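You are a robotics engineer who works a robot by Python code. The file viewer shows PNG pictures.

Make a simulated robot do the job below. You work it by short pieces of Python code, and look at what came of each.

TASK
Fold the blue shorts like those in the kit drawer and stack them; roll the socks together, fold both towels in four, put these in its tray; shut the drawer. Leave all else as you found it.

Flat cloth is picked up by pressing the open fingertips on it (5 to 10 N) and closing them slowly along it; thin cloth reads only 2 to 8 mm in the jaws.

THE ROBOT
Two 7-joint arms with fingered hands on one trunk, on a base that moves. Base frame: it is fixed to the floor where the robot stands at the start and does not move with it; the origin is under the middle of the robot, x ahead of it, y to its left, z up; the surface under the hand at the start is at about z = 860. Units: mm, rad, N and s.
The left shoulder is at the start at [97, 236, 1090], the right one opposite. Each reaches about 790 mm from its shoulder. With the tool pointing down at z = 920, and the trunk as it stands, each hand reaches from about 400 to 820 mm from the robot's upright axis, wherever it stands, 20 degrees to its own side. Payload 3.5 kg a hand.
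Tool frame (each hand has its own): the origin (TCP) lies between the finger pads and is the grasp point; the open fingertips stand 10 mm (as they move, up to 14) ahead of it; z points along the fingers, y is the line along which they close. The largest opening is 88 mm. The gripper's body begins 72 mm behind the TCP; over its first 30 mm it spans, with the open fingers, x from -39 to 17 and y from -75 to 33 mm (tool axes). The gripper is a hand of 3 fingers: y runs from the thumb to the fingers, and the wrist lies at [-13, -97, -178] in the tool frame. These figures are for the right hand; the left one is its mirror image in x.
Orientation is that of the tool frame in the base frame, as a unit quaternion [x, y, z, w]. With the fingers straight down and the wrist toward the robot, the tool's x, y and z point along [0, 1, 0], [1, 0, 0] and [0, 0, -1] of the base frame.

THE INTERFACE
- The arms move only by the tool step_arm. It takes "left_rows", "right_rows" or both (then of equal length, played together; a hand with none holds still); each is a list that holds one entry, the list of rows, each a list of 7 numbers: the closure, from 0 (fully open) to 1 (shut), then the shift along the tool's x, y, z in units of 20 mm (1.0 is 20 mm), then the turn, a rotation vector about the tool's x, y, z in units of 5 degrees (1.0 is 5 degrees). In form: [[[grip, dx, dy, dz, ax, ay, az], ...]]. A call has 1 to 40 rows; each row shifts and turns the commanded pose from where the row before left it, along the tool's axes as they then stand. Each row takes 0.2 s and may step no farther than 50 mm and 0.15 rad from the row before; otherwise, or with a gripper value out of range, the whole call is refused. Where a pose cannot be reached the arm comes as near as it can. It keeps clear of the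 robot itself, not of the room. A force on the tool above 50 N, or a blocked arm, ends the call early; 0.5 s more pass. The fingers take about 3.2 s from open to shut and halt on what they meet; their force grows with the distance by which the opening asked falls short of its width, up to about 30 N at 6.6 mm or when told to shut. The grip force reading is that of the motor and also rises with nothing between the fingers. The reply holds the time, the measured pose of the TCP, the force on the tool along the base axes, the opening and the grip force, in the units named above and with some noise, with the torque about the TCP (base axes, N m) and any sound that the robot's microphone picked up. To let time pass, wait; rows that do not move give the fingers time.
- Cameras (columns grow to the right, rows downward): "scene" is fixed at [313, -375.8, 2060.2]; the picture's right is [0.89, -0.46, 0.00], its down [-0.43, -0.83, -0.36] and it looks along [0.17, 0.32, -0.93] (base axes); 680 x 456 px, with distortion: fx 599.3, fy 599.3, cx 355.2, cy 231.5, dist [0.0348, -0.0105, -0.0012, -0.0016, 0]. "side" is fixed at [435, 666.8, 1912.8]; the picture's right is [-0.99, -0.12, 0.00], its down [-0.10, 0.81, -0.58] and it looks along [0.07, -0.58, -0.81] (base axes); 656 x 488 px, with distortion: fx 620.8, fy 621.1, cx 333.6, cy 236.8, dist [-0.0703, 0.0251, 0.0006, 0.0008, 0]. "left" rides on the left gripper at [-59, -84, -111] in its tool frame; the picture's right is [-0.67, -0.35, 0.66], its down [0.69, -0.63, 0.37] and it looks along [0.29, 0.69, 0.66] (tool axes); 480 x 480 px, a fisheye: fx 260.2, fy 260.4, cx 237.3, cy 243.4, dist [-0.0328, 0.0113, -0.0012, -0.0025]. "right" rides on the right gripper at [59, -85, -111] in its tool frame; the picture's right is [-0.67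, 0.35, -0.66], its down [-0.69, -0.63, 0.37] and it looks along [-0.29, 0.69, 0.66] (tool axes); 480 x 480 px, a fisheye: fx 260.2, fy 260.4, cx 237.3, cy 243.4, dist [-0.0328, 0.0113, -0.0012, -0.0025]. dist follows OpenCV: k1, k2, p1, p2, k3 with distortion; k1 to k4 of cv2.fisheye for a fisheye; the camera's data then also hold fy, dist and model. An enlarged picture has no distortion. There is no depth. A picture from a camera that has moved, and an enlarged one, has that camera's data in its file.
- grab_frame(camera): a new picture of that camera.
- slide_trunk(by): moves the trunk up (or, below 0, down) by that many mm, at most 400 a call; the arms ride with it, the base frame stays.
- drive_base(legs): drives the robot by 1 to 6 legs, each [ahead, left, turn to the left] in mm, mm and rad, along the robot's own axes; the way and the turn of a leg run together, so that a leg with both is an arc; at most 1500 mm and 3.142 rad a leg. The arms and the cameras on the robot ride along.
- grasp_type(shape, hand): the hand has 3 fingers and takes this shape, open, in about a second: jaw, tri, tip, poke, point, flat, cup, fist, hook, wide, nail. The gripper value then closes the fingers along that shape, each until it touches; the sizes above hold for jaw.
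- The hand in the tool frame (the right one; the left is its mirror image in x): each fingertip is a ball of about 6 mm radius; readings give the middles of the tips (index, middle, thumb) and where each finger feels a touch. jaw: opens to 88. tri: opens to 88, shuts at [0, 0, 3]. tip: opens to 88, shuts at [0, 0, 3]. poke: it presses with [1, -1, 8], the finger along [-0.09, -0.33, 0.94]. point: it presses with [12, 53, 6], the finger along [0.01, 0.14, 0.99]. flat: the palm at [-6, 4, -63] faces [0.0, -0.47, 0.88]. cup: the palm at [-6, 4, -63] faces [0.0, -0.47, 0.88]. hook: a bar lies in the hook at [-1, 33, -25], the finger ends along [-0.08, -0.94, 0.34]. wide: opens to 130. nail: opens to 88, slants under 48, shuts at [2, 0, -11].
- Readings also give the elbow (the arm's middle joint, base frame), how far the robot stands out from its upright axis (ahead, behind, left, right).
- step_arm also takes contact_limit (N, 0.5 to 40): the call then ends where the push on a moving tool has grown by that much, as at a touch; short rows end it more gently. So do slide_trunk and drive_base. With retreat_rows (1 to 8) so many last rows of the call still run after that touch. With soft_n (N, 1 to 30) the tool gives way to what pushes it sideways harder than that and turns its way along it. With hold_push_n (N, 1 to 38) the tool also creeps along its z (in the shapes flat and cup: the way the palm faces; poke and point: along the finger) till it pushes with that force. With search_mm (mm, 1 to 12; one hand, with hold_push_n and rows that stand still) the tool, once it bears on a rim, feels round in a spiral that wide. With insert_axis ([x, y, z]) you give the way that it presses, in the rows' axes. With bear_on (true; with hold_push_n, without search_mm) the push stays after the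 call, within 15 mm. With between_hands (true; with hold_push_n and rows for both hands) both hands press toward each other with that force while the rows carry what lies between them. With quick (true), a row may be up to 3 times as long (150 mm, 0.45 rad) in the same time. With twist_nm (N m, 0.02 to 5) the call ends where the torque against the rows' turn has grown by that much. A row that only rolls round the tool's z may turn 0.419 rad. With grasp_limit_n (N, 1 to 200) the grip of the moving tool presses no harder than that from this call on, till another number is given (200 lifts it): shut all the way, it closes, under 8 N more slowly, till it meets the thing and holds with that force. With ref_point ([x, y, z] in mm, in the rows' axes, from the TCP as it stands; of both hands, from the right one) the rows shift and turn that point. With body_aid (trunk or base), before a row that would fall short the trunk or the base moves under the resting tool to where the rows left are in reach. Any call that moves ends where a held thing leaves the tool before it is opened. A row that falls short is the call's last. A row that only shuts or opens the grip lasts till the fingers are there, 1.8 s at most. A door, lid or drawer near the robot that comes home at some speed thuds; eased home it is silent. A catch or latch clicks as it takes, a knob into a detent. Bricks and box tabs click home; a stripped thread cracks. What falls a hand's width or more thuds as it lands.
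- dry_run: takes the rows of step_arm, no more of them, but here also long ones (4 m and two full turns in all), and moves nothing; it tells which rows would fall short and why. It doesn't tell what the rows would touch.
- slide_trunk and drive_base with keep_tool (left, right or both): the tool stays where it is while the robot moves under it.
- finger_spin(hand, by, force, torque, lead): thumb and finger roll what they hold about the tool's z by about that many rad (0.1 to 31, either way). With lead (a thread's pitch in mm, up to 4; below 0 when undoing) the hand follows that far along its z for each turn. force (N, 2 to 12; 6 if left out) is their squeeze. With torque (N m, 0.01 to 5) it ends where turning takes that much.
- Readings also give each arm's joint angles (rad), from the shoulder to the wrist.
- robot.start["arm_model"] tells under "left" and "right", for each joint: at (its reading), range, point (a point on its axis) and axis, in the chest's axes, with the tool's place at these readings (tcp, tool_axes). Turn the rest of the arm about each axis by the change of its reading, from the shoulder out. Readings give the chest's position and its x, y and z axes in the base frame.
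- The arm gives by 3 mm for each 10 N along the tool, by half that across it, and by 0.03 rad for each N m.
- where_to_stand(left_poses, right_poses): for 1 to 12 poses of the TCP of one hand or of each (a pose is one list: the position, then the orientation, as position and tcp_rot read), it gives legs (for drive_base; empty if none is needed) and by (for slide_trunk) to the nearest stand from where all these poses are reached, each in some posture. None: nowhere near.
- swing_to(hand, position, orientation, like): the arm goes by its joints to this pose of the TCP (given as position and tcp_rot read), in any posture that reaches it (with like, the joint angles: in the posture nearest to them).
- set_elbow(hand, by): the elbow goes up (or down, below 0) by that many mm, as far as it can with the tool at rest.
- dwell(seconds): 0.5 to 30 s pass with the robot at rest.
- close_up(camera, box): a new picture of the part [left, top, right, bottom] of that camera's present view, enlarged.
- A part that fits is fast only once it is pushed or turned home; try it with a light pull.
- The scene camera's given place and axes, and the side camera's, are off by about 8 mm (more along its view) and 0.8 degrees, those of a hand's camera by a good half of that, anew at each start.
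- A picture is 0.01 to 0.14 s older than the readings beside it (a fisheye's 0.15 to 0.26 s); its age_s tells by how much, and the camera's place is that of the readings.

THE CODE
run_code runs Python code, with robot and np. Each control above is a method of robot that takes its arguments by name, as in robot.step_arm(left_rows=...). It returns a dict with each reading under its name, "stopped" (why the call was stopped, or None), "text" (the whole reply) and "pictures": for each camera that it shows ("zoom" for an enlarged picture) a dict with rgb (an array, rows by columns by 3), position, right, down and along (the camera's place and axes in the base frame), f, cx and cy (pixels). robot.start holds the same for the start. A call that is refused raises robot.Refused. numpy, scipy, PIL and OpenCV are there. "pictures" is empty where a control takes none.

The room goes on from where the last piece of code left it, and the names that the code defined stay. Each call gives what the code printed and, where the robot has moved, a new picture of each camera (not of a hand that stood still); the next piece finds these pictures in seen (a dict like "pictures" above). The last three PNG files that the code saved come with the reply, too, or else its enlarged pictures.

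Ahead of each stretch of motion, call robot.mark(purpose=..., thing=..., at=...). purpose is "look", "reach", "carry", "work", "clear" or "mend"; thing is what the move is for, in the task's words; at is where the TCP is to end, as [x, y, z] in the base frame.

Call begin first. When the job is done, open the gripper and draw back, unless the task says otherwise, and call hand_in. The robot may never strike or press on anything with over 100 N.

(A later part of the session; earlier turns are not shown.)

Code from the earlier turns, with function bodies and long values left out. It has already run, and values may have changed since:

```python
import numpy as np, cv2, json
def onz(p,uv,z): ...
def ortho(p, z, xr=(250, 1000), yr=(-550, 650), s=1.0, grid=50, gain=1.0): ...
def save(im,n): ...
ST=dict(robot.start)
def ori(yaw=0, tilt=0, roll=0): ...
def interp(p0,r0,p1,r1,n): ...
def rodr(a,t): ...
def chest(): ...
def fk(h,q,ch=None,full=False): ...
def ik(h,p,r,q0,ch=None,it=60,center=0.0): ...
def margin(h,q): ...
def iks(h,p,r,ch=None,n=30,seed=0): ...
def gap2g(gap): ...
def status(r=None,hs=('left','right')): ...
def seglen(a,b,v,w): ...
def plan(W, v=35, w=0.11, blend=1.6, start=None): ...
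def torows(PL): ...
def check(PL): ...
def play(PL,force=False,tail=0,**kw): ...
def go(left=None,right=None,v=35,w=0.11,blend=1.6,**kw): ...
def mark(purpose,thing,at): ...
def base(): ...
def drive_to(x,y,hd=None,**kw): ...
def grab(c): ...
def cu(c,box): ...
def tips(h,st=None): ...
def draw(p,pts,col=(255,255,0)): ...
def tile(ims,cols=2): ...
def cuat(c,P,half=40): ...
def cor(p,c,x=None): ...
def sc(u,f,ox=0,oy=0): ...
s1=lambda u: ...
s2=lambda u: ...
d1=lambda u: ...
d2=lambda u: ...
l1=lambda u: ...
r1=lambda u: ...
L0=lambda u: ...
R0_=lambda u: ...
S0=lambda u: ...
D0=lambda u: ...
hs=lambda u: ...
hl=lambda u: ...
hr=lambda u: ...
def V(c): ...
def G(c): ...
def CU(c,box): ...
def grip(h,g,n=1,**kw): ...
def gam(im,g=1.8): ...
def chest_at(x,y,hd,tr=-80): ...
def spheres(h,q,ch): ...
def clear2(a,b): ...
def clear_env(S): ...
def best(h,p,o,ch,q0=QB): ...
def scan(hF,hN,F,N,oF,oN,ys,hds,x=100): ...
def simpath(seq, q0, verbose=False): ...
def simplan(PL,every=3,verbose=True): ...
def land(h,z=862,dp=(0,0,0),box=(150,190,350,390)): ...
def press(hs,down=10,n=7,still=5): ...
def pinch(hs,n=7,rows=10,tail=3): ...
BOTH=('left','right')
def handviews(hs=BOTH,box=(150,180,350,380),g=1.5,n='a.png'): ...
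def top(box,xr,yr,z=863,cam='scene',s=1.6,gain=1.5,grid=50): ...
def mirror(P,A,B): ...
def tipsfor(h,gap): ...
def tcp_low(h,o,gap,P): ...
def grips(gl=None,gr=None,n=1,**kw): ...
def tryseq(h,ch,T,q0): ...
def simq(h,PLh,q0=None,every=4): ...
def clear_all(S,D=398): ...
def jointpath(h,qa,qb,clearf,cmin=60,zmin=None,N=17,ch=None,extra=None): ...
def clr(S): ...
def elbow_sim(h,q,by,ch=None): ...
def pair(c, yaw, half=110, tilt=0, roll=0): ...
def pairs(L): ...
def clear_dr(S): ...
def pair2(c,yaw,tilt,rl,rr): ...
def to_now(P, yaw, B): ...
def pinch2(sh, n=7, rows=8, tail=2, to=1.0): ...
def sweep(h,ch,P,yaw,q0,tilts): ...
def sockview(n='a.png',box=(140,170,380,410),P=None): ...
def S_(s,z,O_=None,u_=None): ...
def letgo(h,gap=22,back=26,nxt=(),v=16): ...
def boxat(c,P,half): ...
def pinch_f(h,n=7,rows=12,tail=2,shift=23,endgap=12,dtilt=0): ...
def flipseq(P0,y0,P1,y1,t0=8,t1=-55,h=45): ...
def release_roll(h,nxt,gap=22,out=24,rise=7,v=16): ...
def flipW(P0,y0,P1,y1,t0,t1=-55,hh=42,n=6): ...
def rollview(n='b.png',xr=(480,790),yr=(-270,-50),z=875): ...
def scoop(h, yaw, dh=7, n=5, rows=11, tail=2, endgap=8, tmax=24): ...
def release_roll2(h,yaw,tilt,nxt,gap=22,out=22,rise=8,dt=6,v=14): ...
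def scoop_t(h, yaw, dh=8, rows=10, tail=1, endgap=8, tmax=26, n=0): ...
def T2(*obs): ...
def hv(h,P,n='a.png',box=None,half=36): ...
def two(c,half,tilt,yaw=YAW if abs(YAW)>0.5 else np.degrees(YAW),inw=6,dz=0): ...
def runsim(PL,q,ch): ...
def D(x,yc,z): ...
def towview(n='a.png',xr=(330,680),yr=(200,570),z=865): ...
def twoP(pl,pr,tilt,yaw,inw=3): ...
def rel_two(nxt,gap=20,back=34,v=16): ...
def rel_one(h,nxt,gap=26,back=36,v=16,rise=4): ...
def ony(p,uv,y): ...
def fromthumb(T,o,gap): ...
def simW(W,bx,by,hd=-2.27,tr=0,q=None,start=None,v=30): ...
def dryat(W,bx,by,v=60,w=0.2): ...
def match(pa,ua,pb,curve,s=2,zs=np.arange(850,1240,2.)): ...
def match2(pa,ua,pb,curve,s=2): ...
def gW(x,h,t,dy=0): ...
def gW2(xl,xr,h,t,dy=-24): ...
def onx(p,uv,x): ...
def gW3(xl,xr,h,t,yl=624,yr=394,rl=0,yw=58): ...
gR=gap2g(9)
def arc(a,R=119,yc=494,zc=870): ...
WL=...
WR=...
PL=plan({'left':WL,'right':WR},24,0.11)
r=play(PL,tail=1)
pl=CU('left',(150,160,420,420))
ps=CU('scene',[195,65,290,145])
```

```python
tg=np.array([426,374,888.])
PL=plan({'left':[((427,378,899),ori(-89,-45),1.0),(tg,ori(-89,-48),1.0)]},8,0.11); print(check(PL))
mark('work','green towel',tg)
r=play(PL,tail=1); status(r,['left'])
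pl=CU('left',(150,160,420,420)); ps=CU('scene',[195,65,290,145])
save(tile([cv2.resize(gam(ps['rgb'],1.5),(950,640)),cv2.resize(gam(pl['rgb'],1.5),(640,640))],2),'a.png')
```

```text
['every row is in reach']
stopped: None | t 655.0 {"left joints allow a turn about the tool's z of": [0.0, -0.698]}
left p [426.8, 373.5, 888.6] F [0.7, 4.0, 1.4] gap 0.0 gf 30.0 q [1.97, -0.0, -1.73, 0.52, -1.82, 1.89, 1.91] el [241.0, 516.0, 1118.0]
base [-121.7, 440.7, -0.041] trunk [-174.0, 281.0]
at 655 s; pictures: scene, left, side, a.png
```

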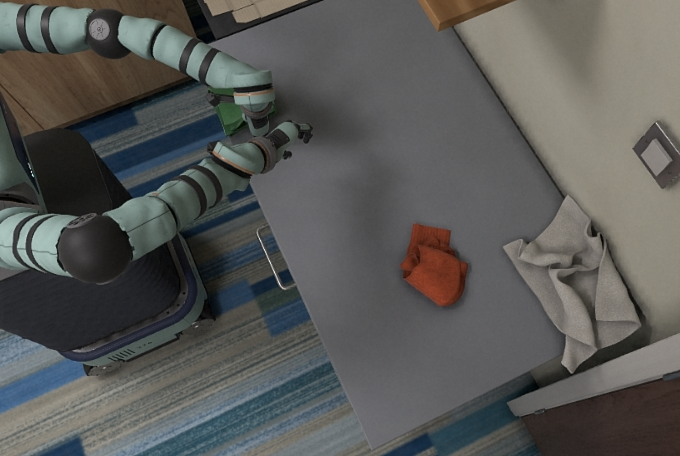

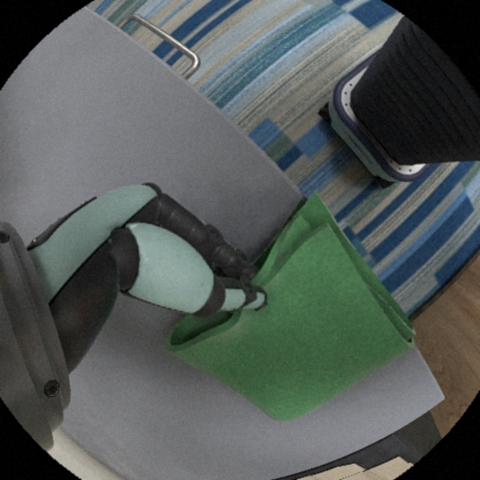

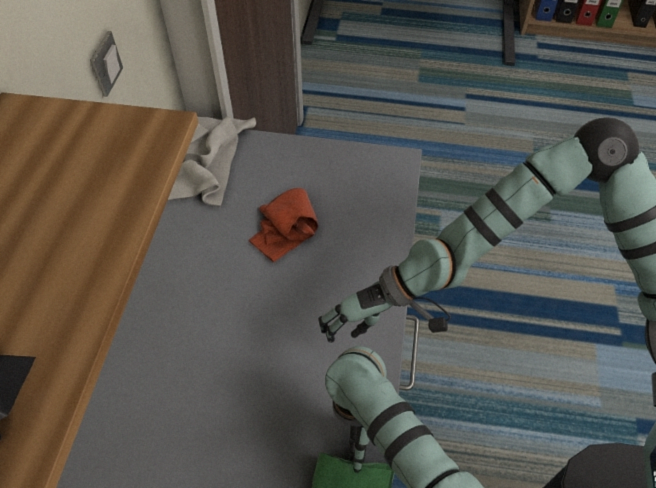

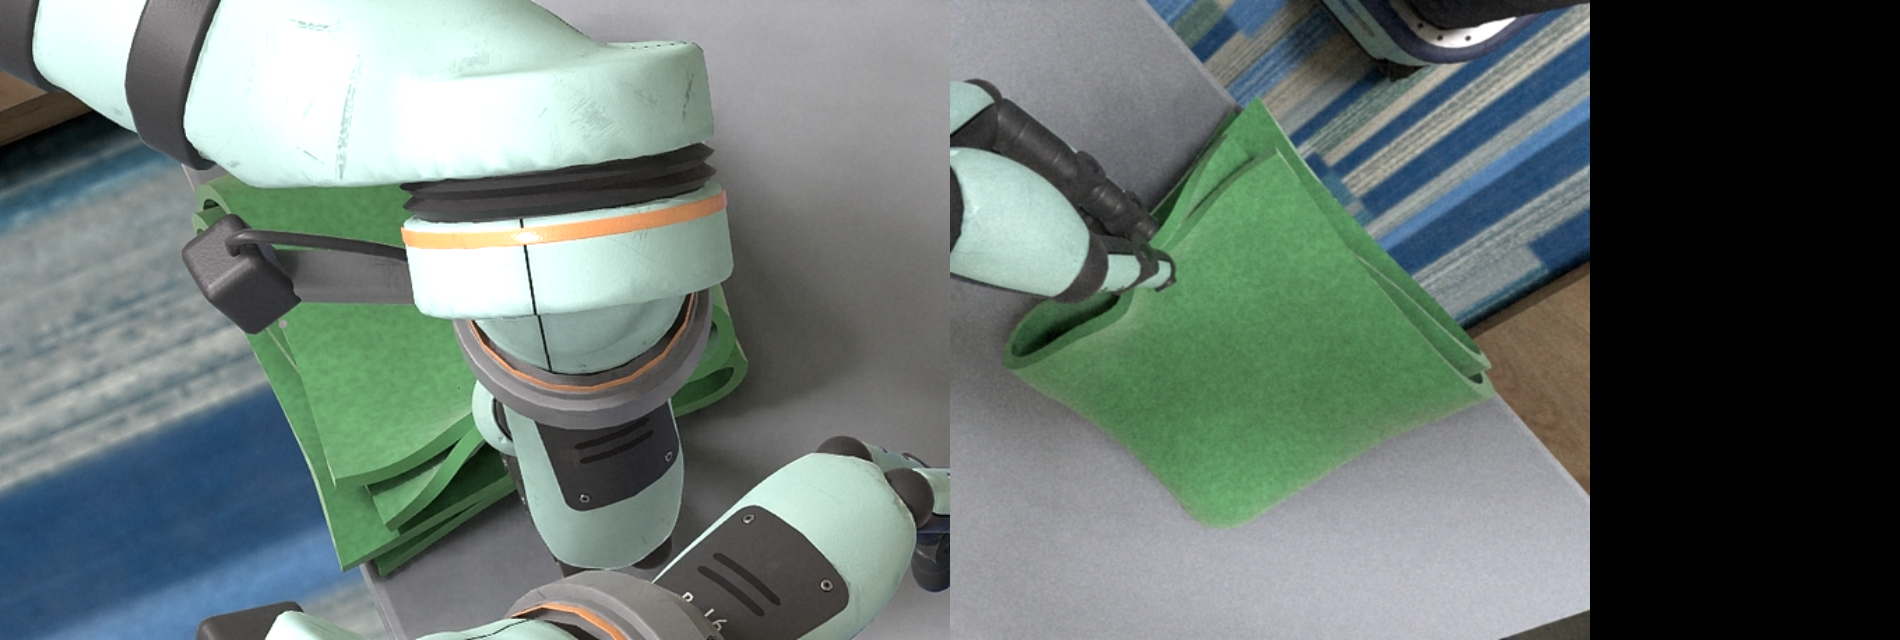

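```python
g=gap2g(22)
PL=release_roll2('left',-89,-48,[((424,356,935),ori(-88,-15),g)],gap=22,out=19,rise=8,dt=16,v=12)
print(check(PL),simplan(PL,verbose=False))
mark('clear','green towel',(424,356,935))
r=play(PL,tail=1); status(r,['left'])
pl=CU('left',(150,160,440,440)); ps=CU('scene',[195,65,290,145])
save(tile([cv2.resize(gam(ps['rgb'],1.5),(950,640)),cv2.resize(gam(pl['rgb'],1.5),(640,640))],2),'a.png')
```

```text
['every row is in reach'] [35.26 62.8   0.38]
stopped: None | t 658.4 {"left joints allow a turn about the tool's z of": [0.524, -0.349]}
left p [423.7, 356.1, 934.4] F [0.5, 1.2, -0.4] gap 24.1 gf 0.1 q [1.85, 0.46, -1.35, 1.16, -1.71, 1.44, 2.29] el [282.0, 651.0, 1135.0]
base [-121.7, 440.7, -0.041] trunk [-174.0, 281.0]
at 658 s; pictures: scene, left, side, a.png
```

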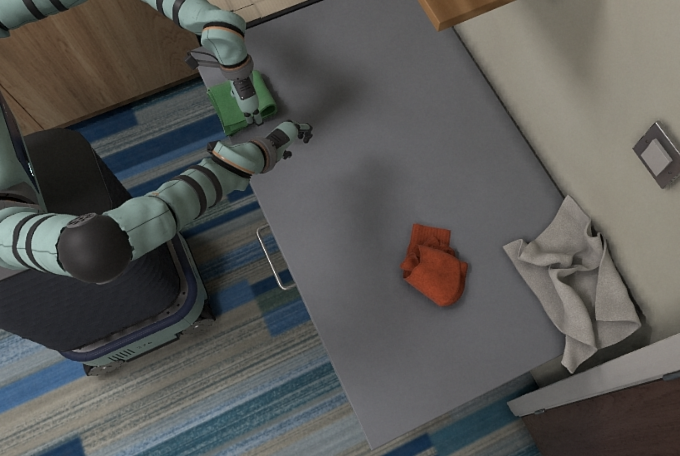

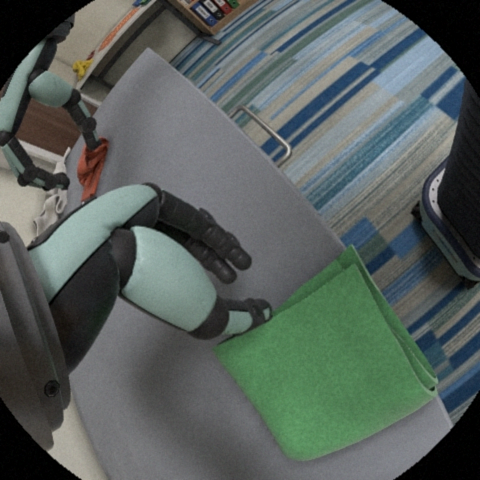

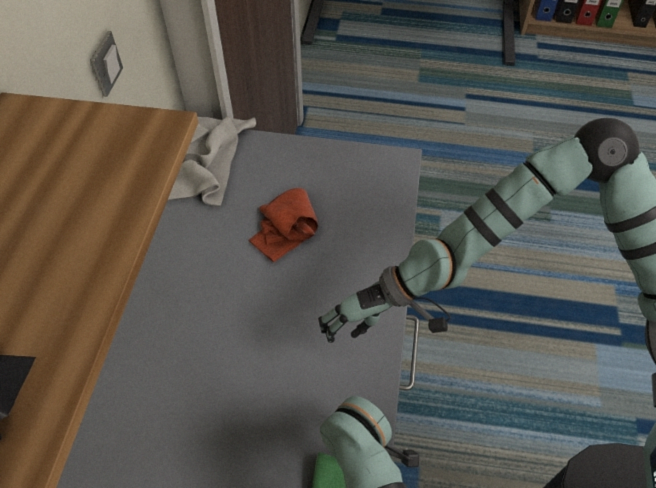

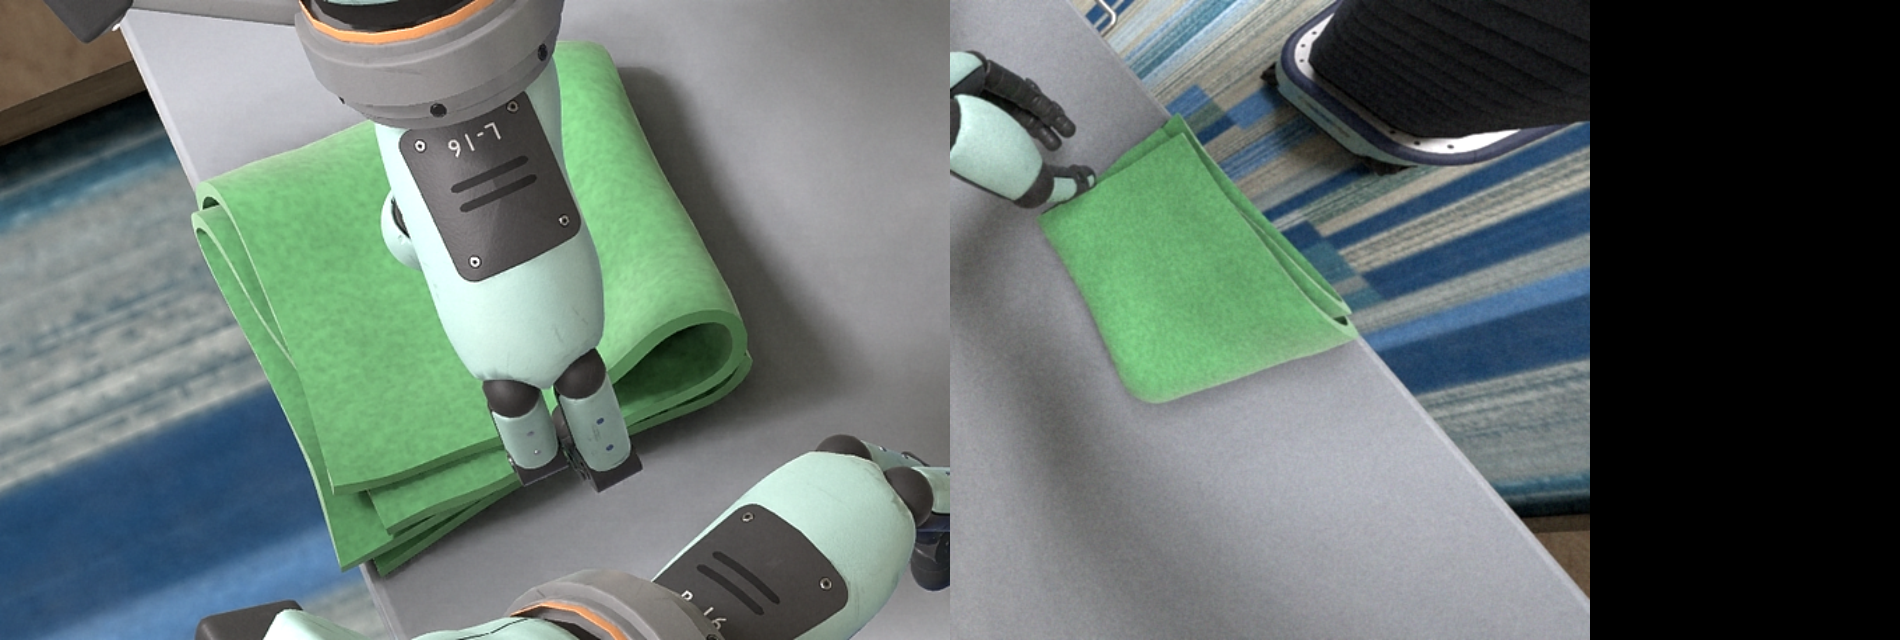

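```python
ps=CU('scene',[490,185,660,385]); pd=CU('side',[160,105,270,215])
save(cv2.resize(gam(ps['rgb'],1.1),None,fx=2,fy=2),'a.png'); save(cv2.resize(gam(pd['rgb'],1.1),None,fx=2,fy=2),'b.png')
save(ortho(ps,865,(700,1000),(-470,-90),3.0,50,1.2),'c.png')
```

```text
at 658 s; pictures: a.png, b.png, c.png
```

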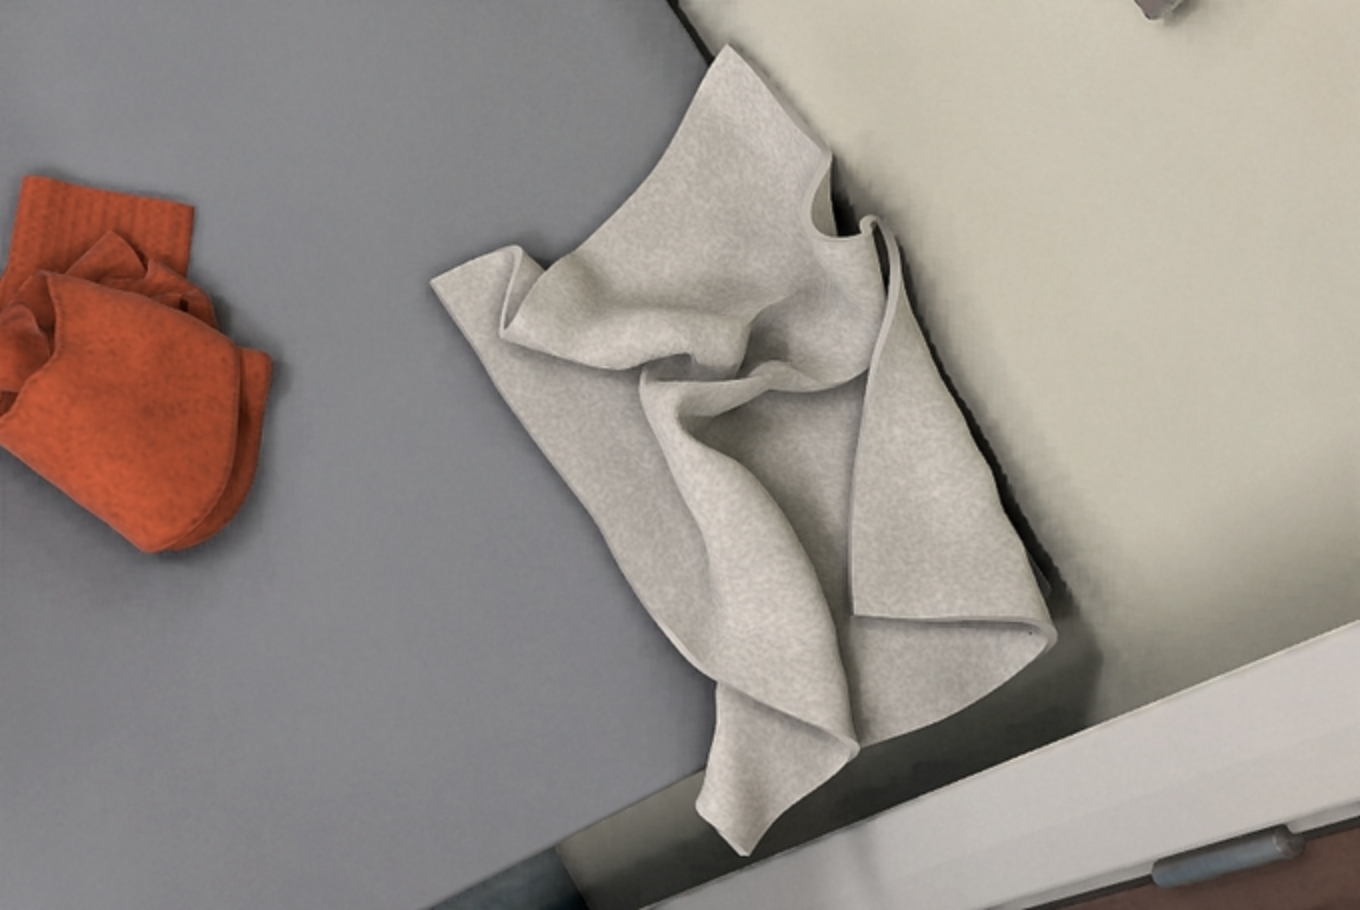

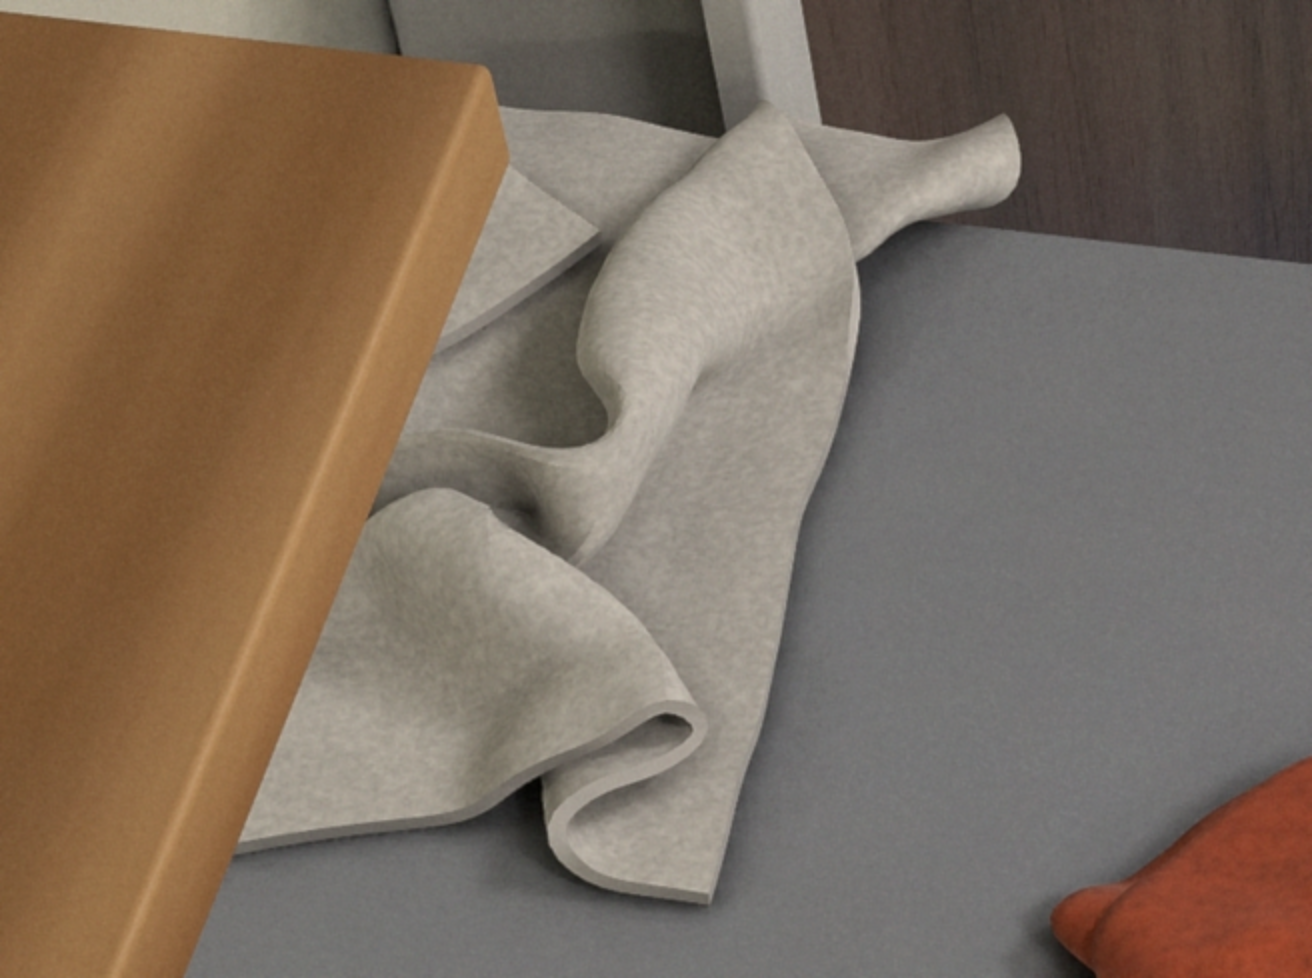

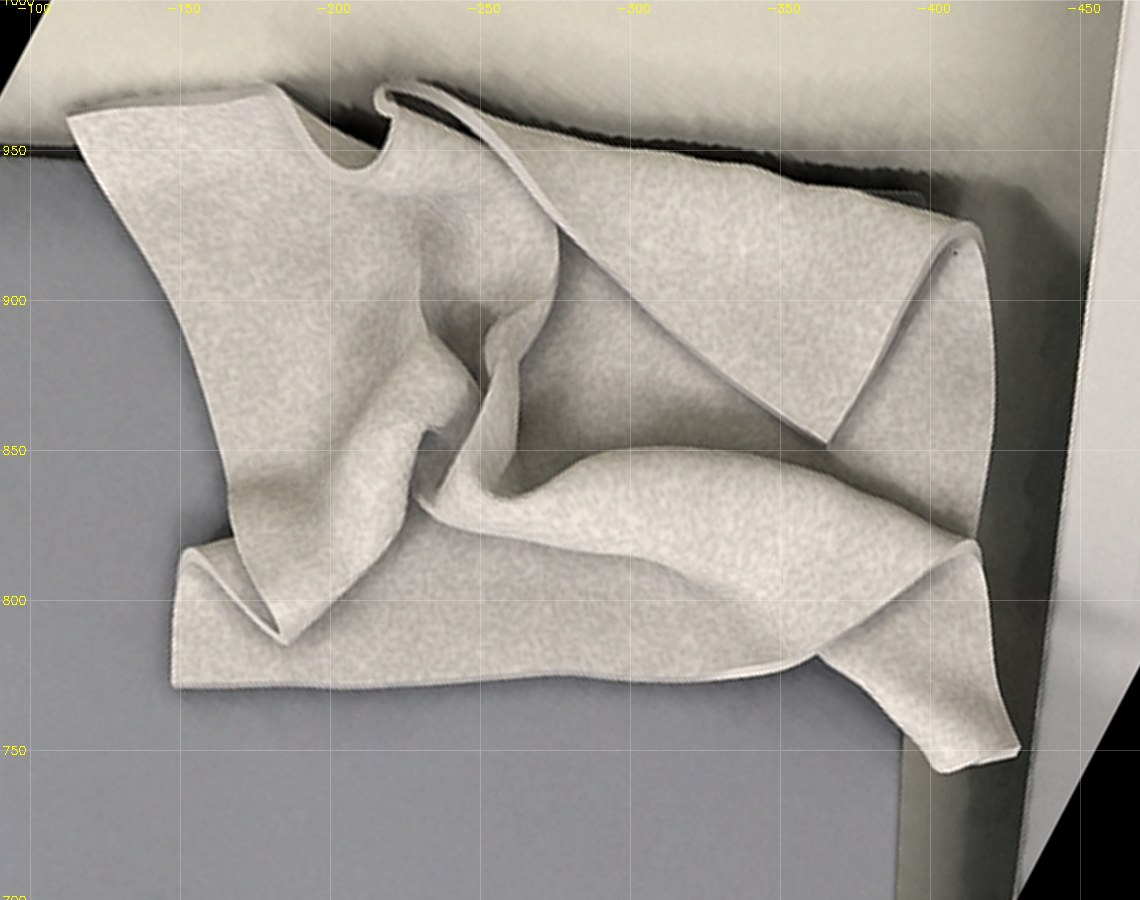

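```python
ps=CU('scene',[545,305,625,385]); pd=CU('side',[205,112,265,157])
def enh(im):
    a=im.astype(float); lo,hi=np.percentile(a,1),np.percentile(a,99.5); return np.clip((a-lo)/(hi-lo)*255,0,255).astype(np.uint8)
save(cv2.resize(enh(ps['rgb']),None,fx=2,fy=2),'a.png'); save(cv2.resize(enh(pd['rgb']),None,fx=2,fy=2),'b.png')
pr=CU('right',(315,325,395,455)); save(cv2.resize(enh(pr['rgb']),None,fx=2,fy=2),'c.png')
```

```text
at 658 s; pictures: a.png, b.png, c.png
```

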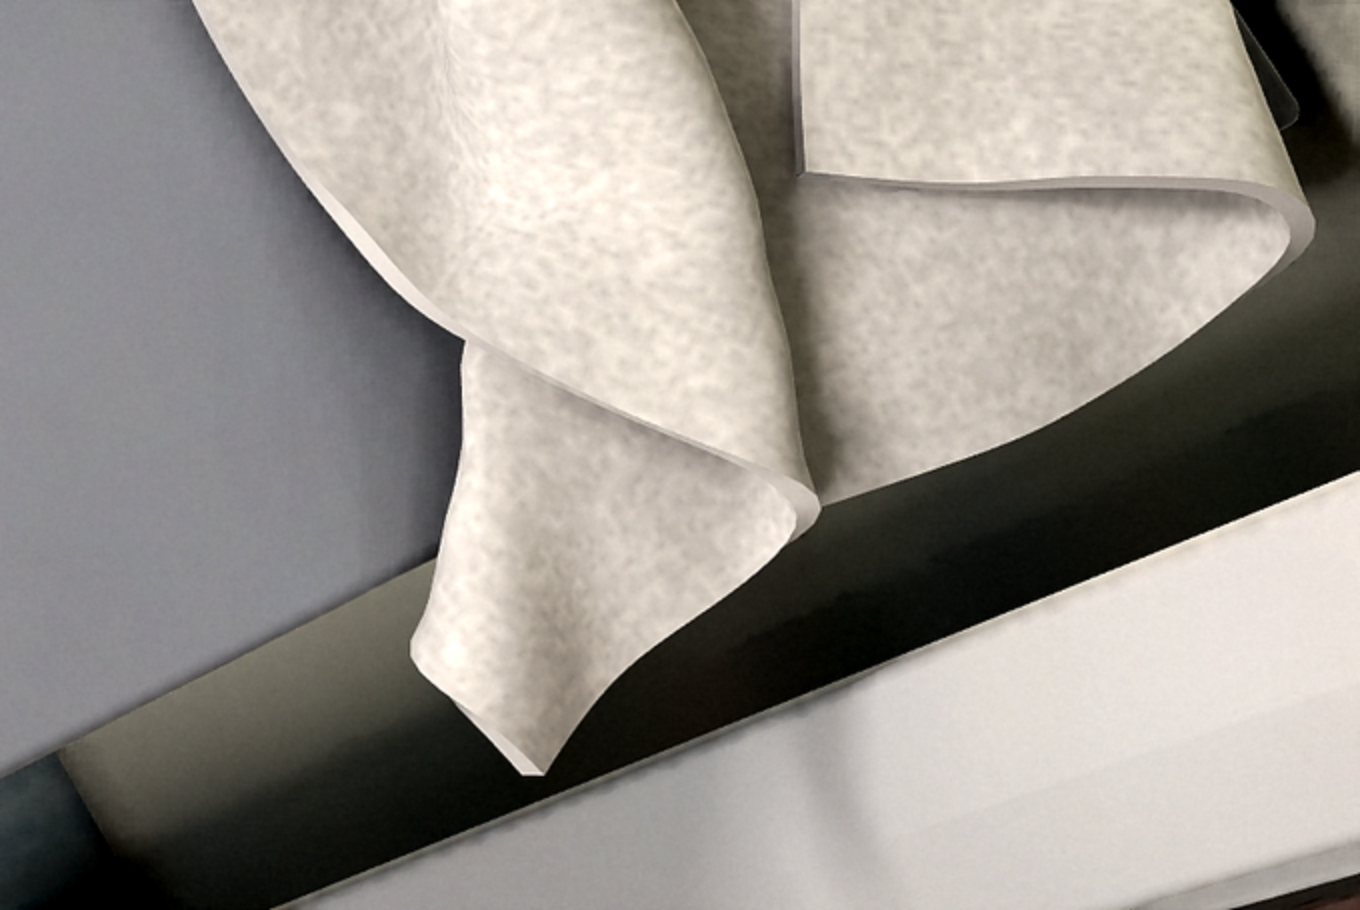

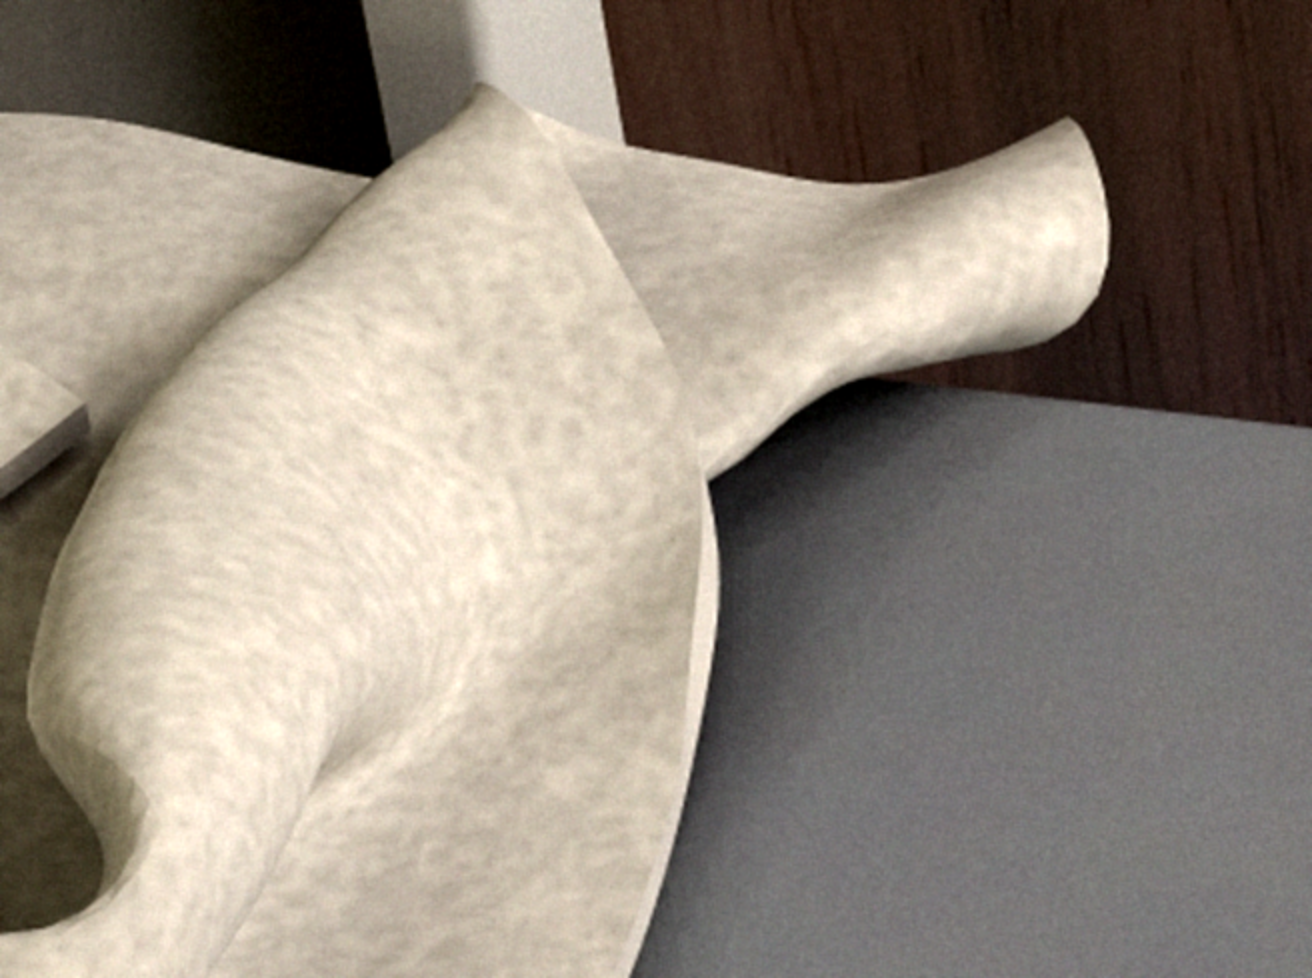

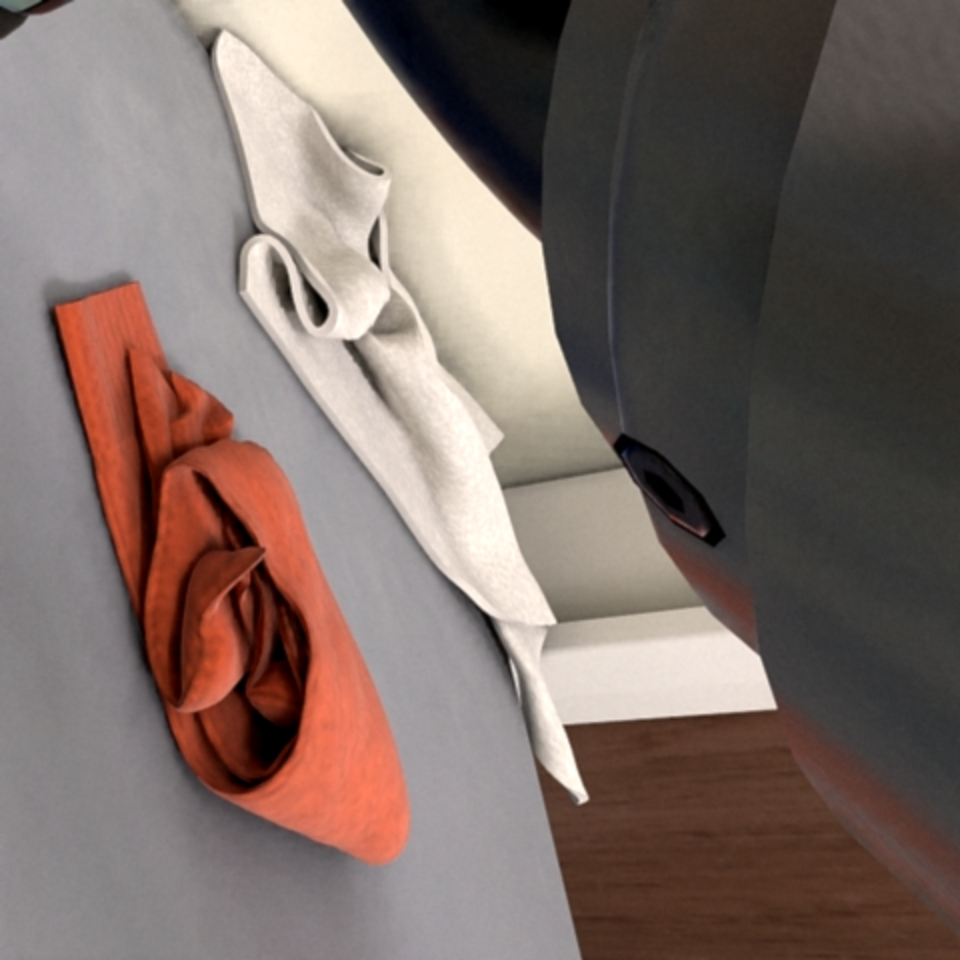

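```python
print('FR',T2((ps,(535,772),2),(pd,(1072,120),2)),'fold end',T2((ps,(412,652),2),(pd,(1100,280),2)),'apex',T2((ps,(818,505),2),(pd,(487,85),2)))
ps2=CU('scene',[490,185,660,385]); pd2=CU('side',[160,105,270,215])
print('FL',T2((ps2,(431,283),2),(pd2,(710,900),2)),'C bend',T2((ps2,(517,247),2),(pd2,(552,835),2)),'pleat',T2((ps2,(502,335),2),(pd2,(705,725),2)))
g=gap2g(30)
W={'left':[((418,470,985),ori(-80,15),g),((405,630,985),ori(-48,32),g),((470,590,1000),ori(-5,14),g)],
   'right':[((480,215,1000),ori(25,25),g),((490,235,1000),ori(32,32),g),((505,260,995),ori(40,42),g)]}
PL=plan(W,34,0.13); print(len(PL['left']),check(PL)); q=runsim(PL,{h:ST[h+'_joint angles'] for h in BOTH},chest())
q2=simW({'left':[((784,-160,900),ori(0,3),g),((784,-160,870),ori(0,3),g)],'right':[((725,-455,885),ori(45,55),g),((757,-422,868),ori(45,55),g)]},60,-285,q=q)
q3=simW({'left':[((740,-130,1000),ori(0,3),g),((660,-90,1200),ori(-2,10,-10),g)],'right':[((720,-425,1000),ori(70,40),g),((650,-410,1200),ori(90,30),g)]},60,-285,q=q2)
```

```text
FR (array([ 752.4, -429.9,  860.5]), [0.4, 0.4]) fold end (array([ 744.3, -403.2,  862.2]), [0.0, 0.0]) apex (array([ 815.8, -414.6,  873.4]), [0.2, 0.2])
FL (array([ 773.5, -147.7,  859.2]), [0.3, 0.3]) C bend (array([ 813. , -153.7,  871.7]), [0.4, 0.4]) pleat (array([ 780.8, -187.4,  878.7]), [0.3, 0.3])
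17 ['every row is in reach']
err,marg,arms,env [ 87.17   0.02 108.99 127.75] {'left': ([1.07, 0.84, -0.22, 1.82, -2.84, 1.87, 2.98], [211.0, 838.0, 991.0]), 'right': ([1.46, 1.32, -1.33, 1.79, -0.14, -0.06, 1.79], [141.0, -42.0, 1118.0])}
err,marg,arms,env [ 64.94   0.02 220.29 -27.53] {'left': ([1.47, 0.42, -0.46, 0.62, -2.84, 1.37, 2.98], [461.0, -44.0, 1028.0]), 'right': ([0.96, 0.68, -0.66, 1.17, -0.51, 0.43, 1.24], [354.0, -668.0, 921.0])}
err,marg,arms,env [ 56.56   0.02 222.78 -15.4 ] {'left': ([1.63, 0.98, -0.32, 1.52, -2.84, 2.24, 2.98], [424.0, 97.0, 1135.0]), 'right': ([1.99, 0.94, -1.24, 0.86, -0.9, 1.69, 1.53], [403.0, -648.0, 1202.0])}
at 658 s; pictures: scene, side, 1269_zoom.png, 1270_zoom.png
```

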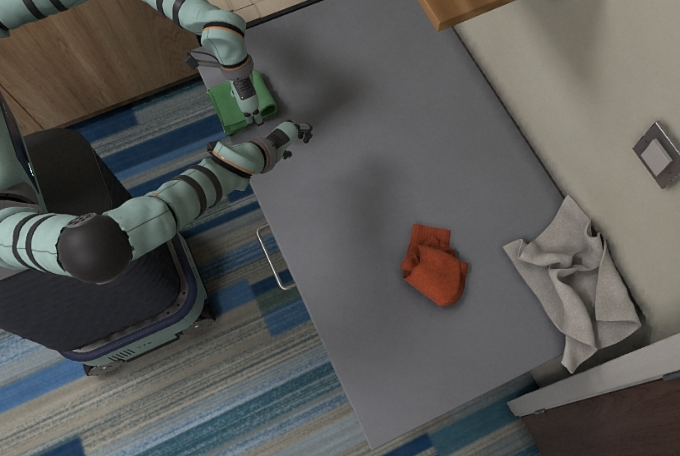

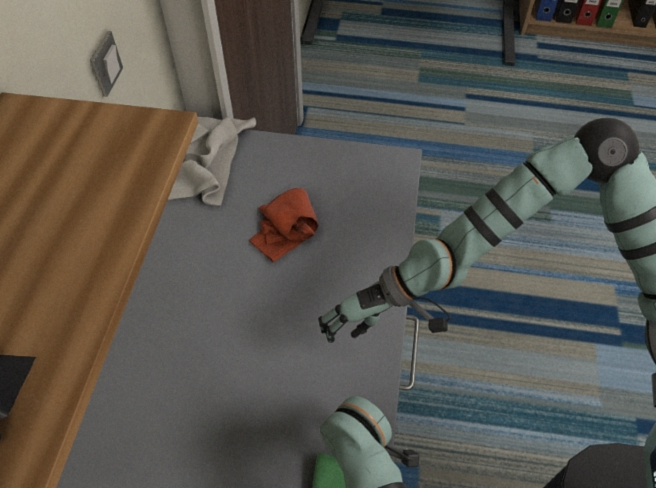

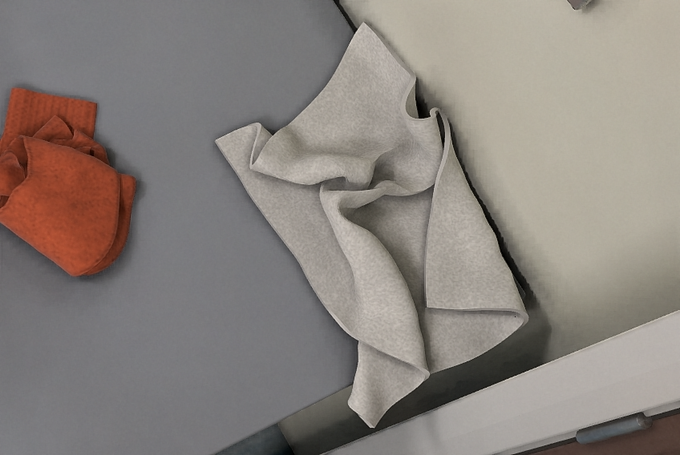

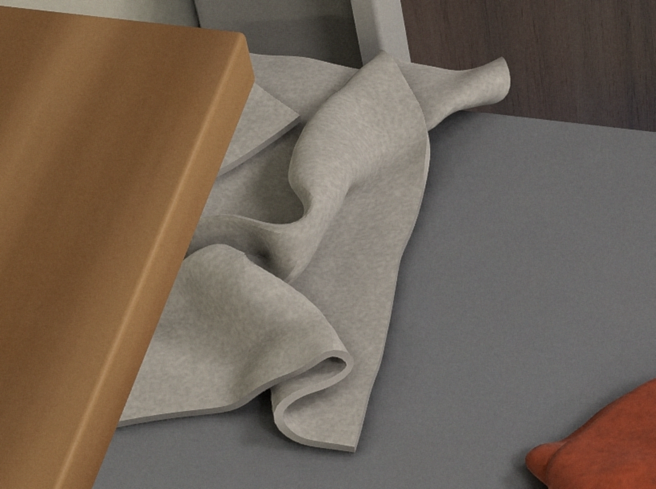

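```python
ps=G('scene'); pd=G('side')
save(cv2.resize(gam(ps['rgb']) if False else ps['rgb'],None,fx=2,fy=2,interpolation=cv2.INTER_CUBIC),'a.png')
save(cv2.resize(pd['rgb'],None,fx=2,fy=2,interpolation=cv2.INTER_CUBIC),'b.png')
save(ortho(ps,862,(300,1000),(-550,660),1.1,50,1.3),'c.png')
status()
```

```text
left p [423.7, 356.1, 934.4] F [0.5, 1.2, -0.4] gap 24.1 gf 0.1 q [1.85, 0.46, -1.35, 1.16, -1.71, 1.44, 2.29] el [282.0, 651.0, 1135.0]
right p [469.8, 199.7, 1000.2] F [0.9, 0.2, 0.7] gap 28.2 gf 0.1 q [2.55, 1.23, -2.56, 1.93, 0.66, -0.24, 1.75] el [117.0, 23.0, 1295.0]
base [-121.7, 440.7, -0.041] trunk [-174.0, 281.0]
at 658 s; pictures: a.png, b.png, c.png
```

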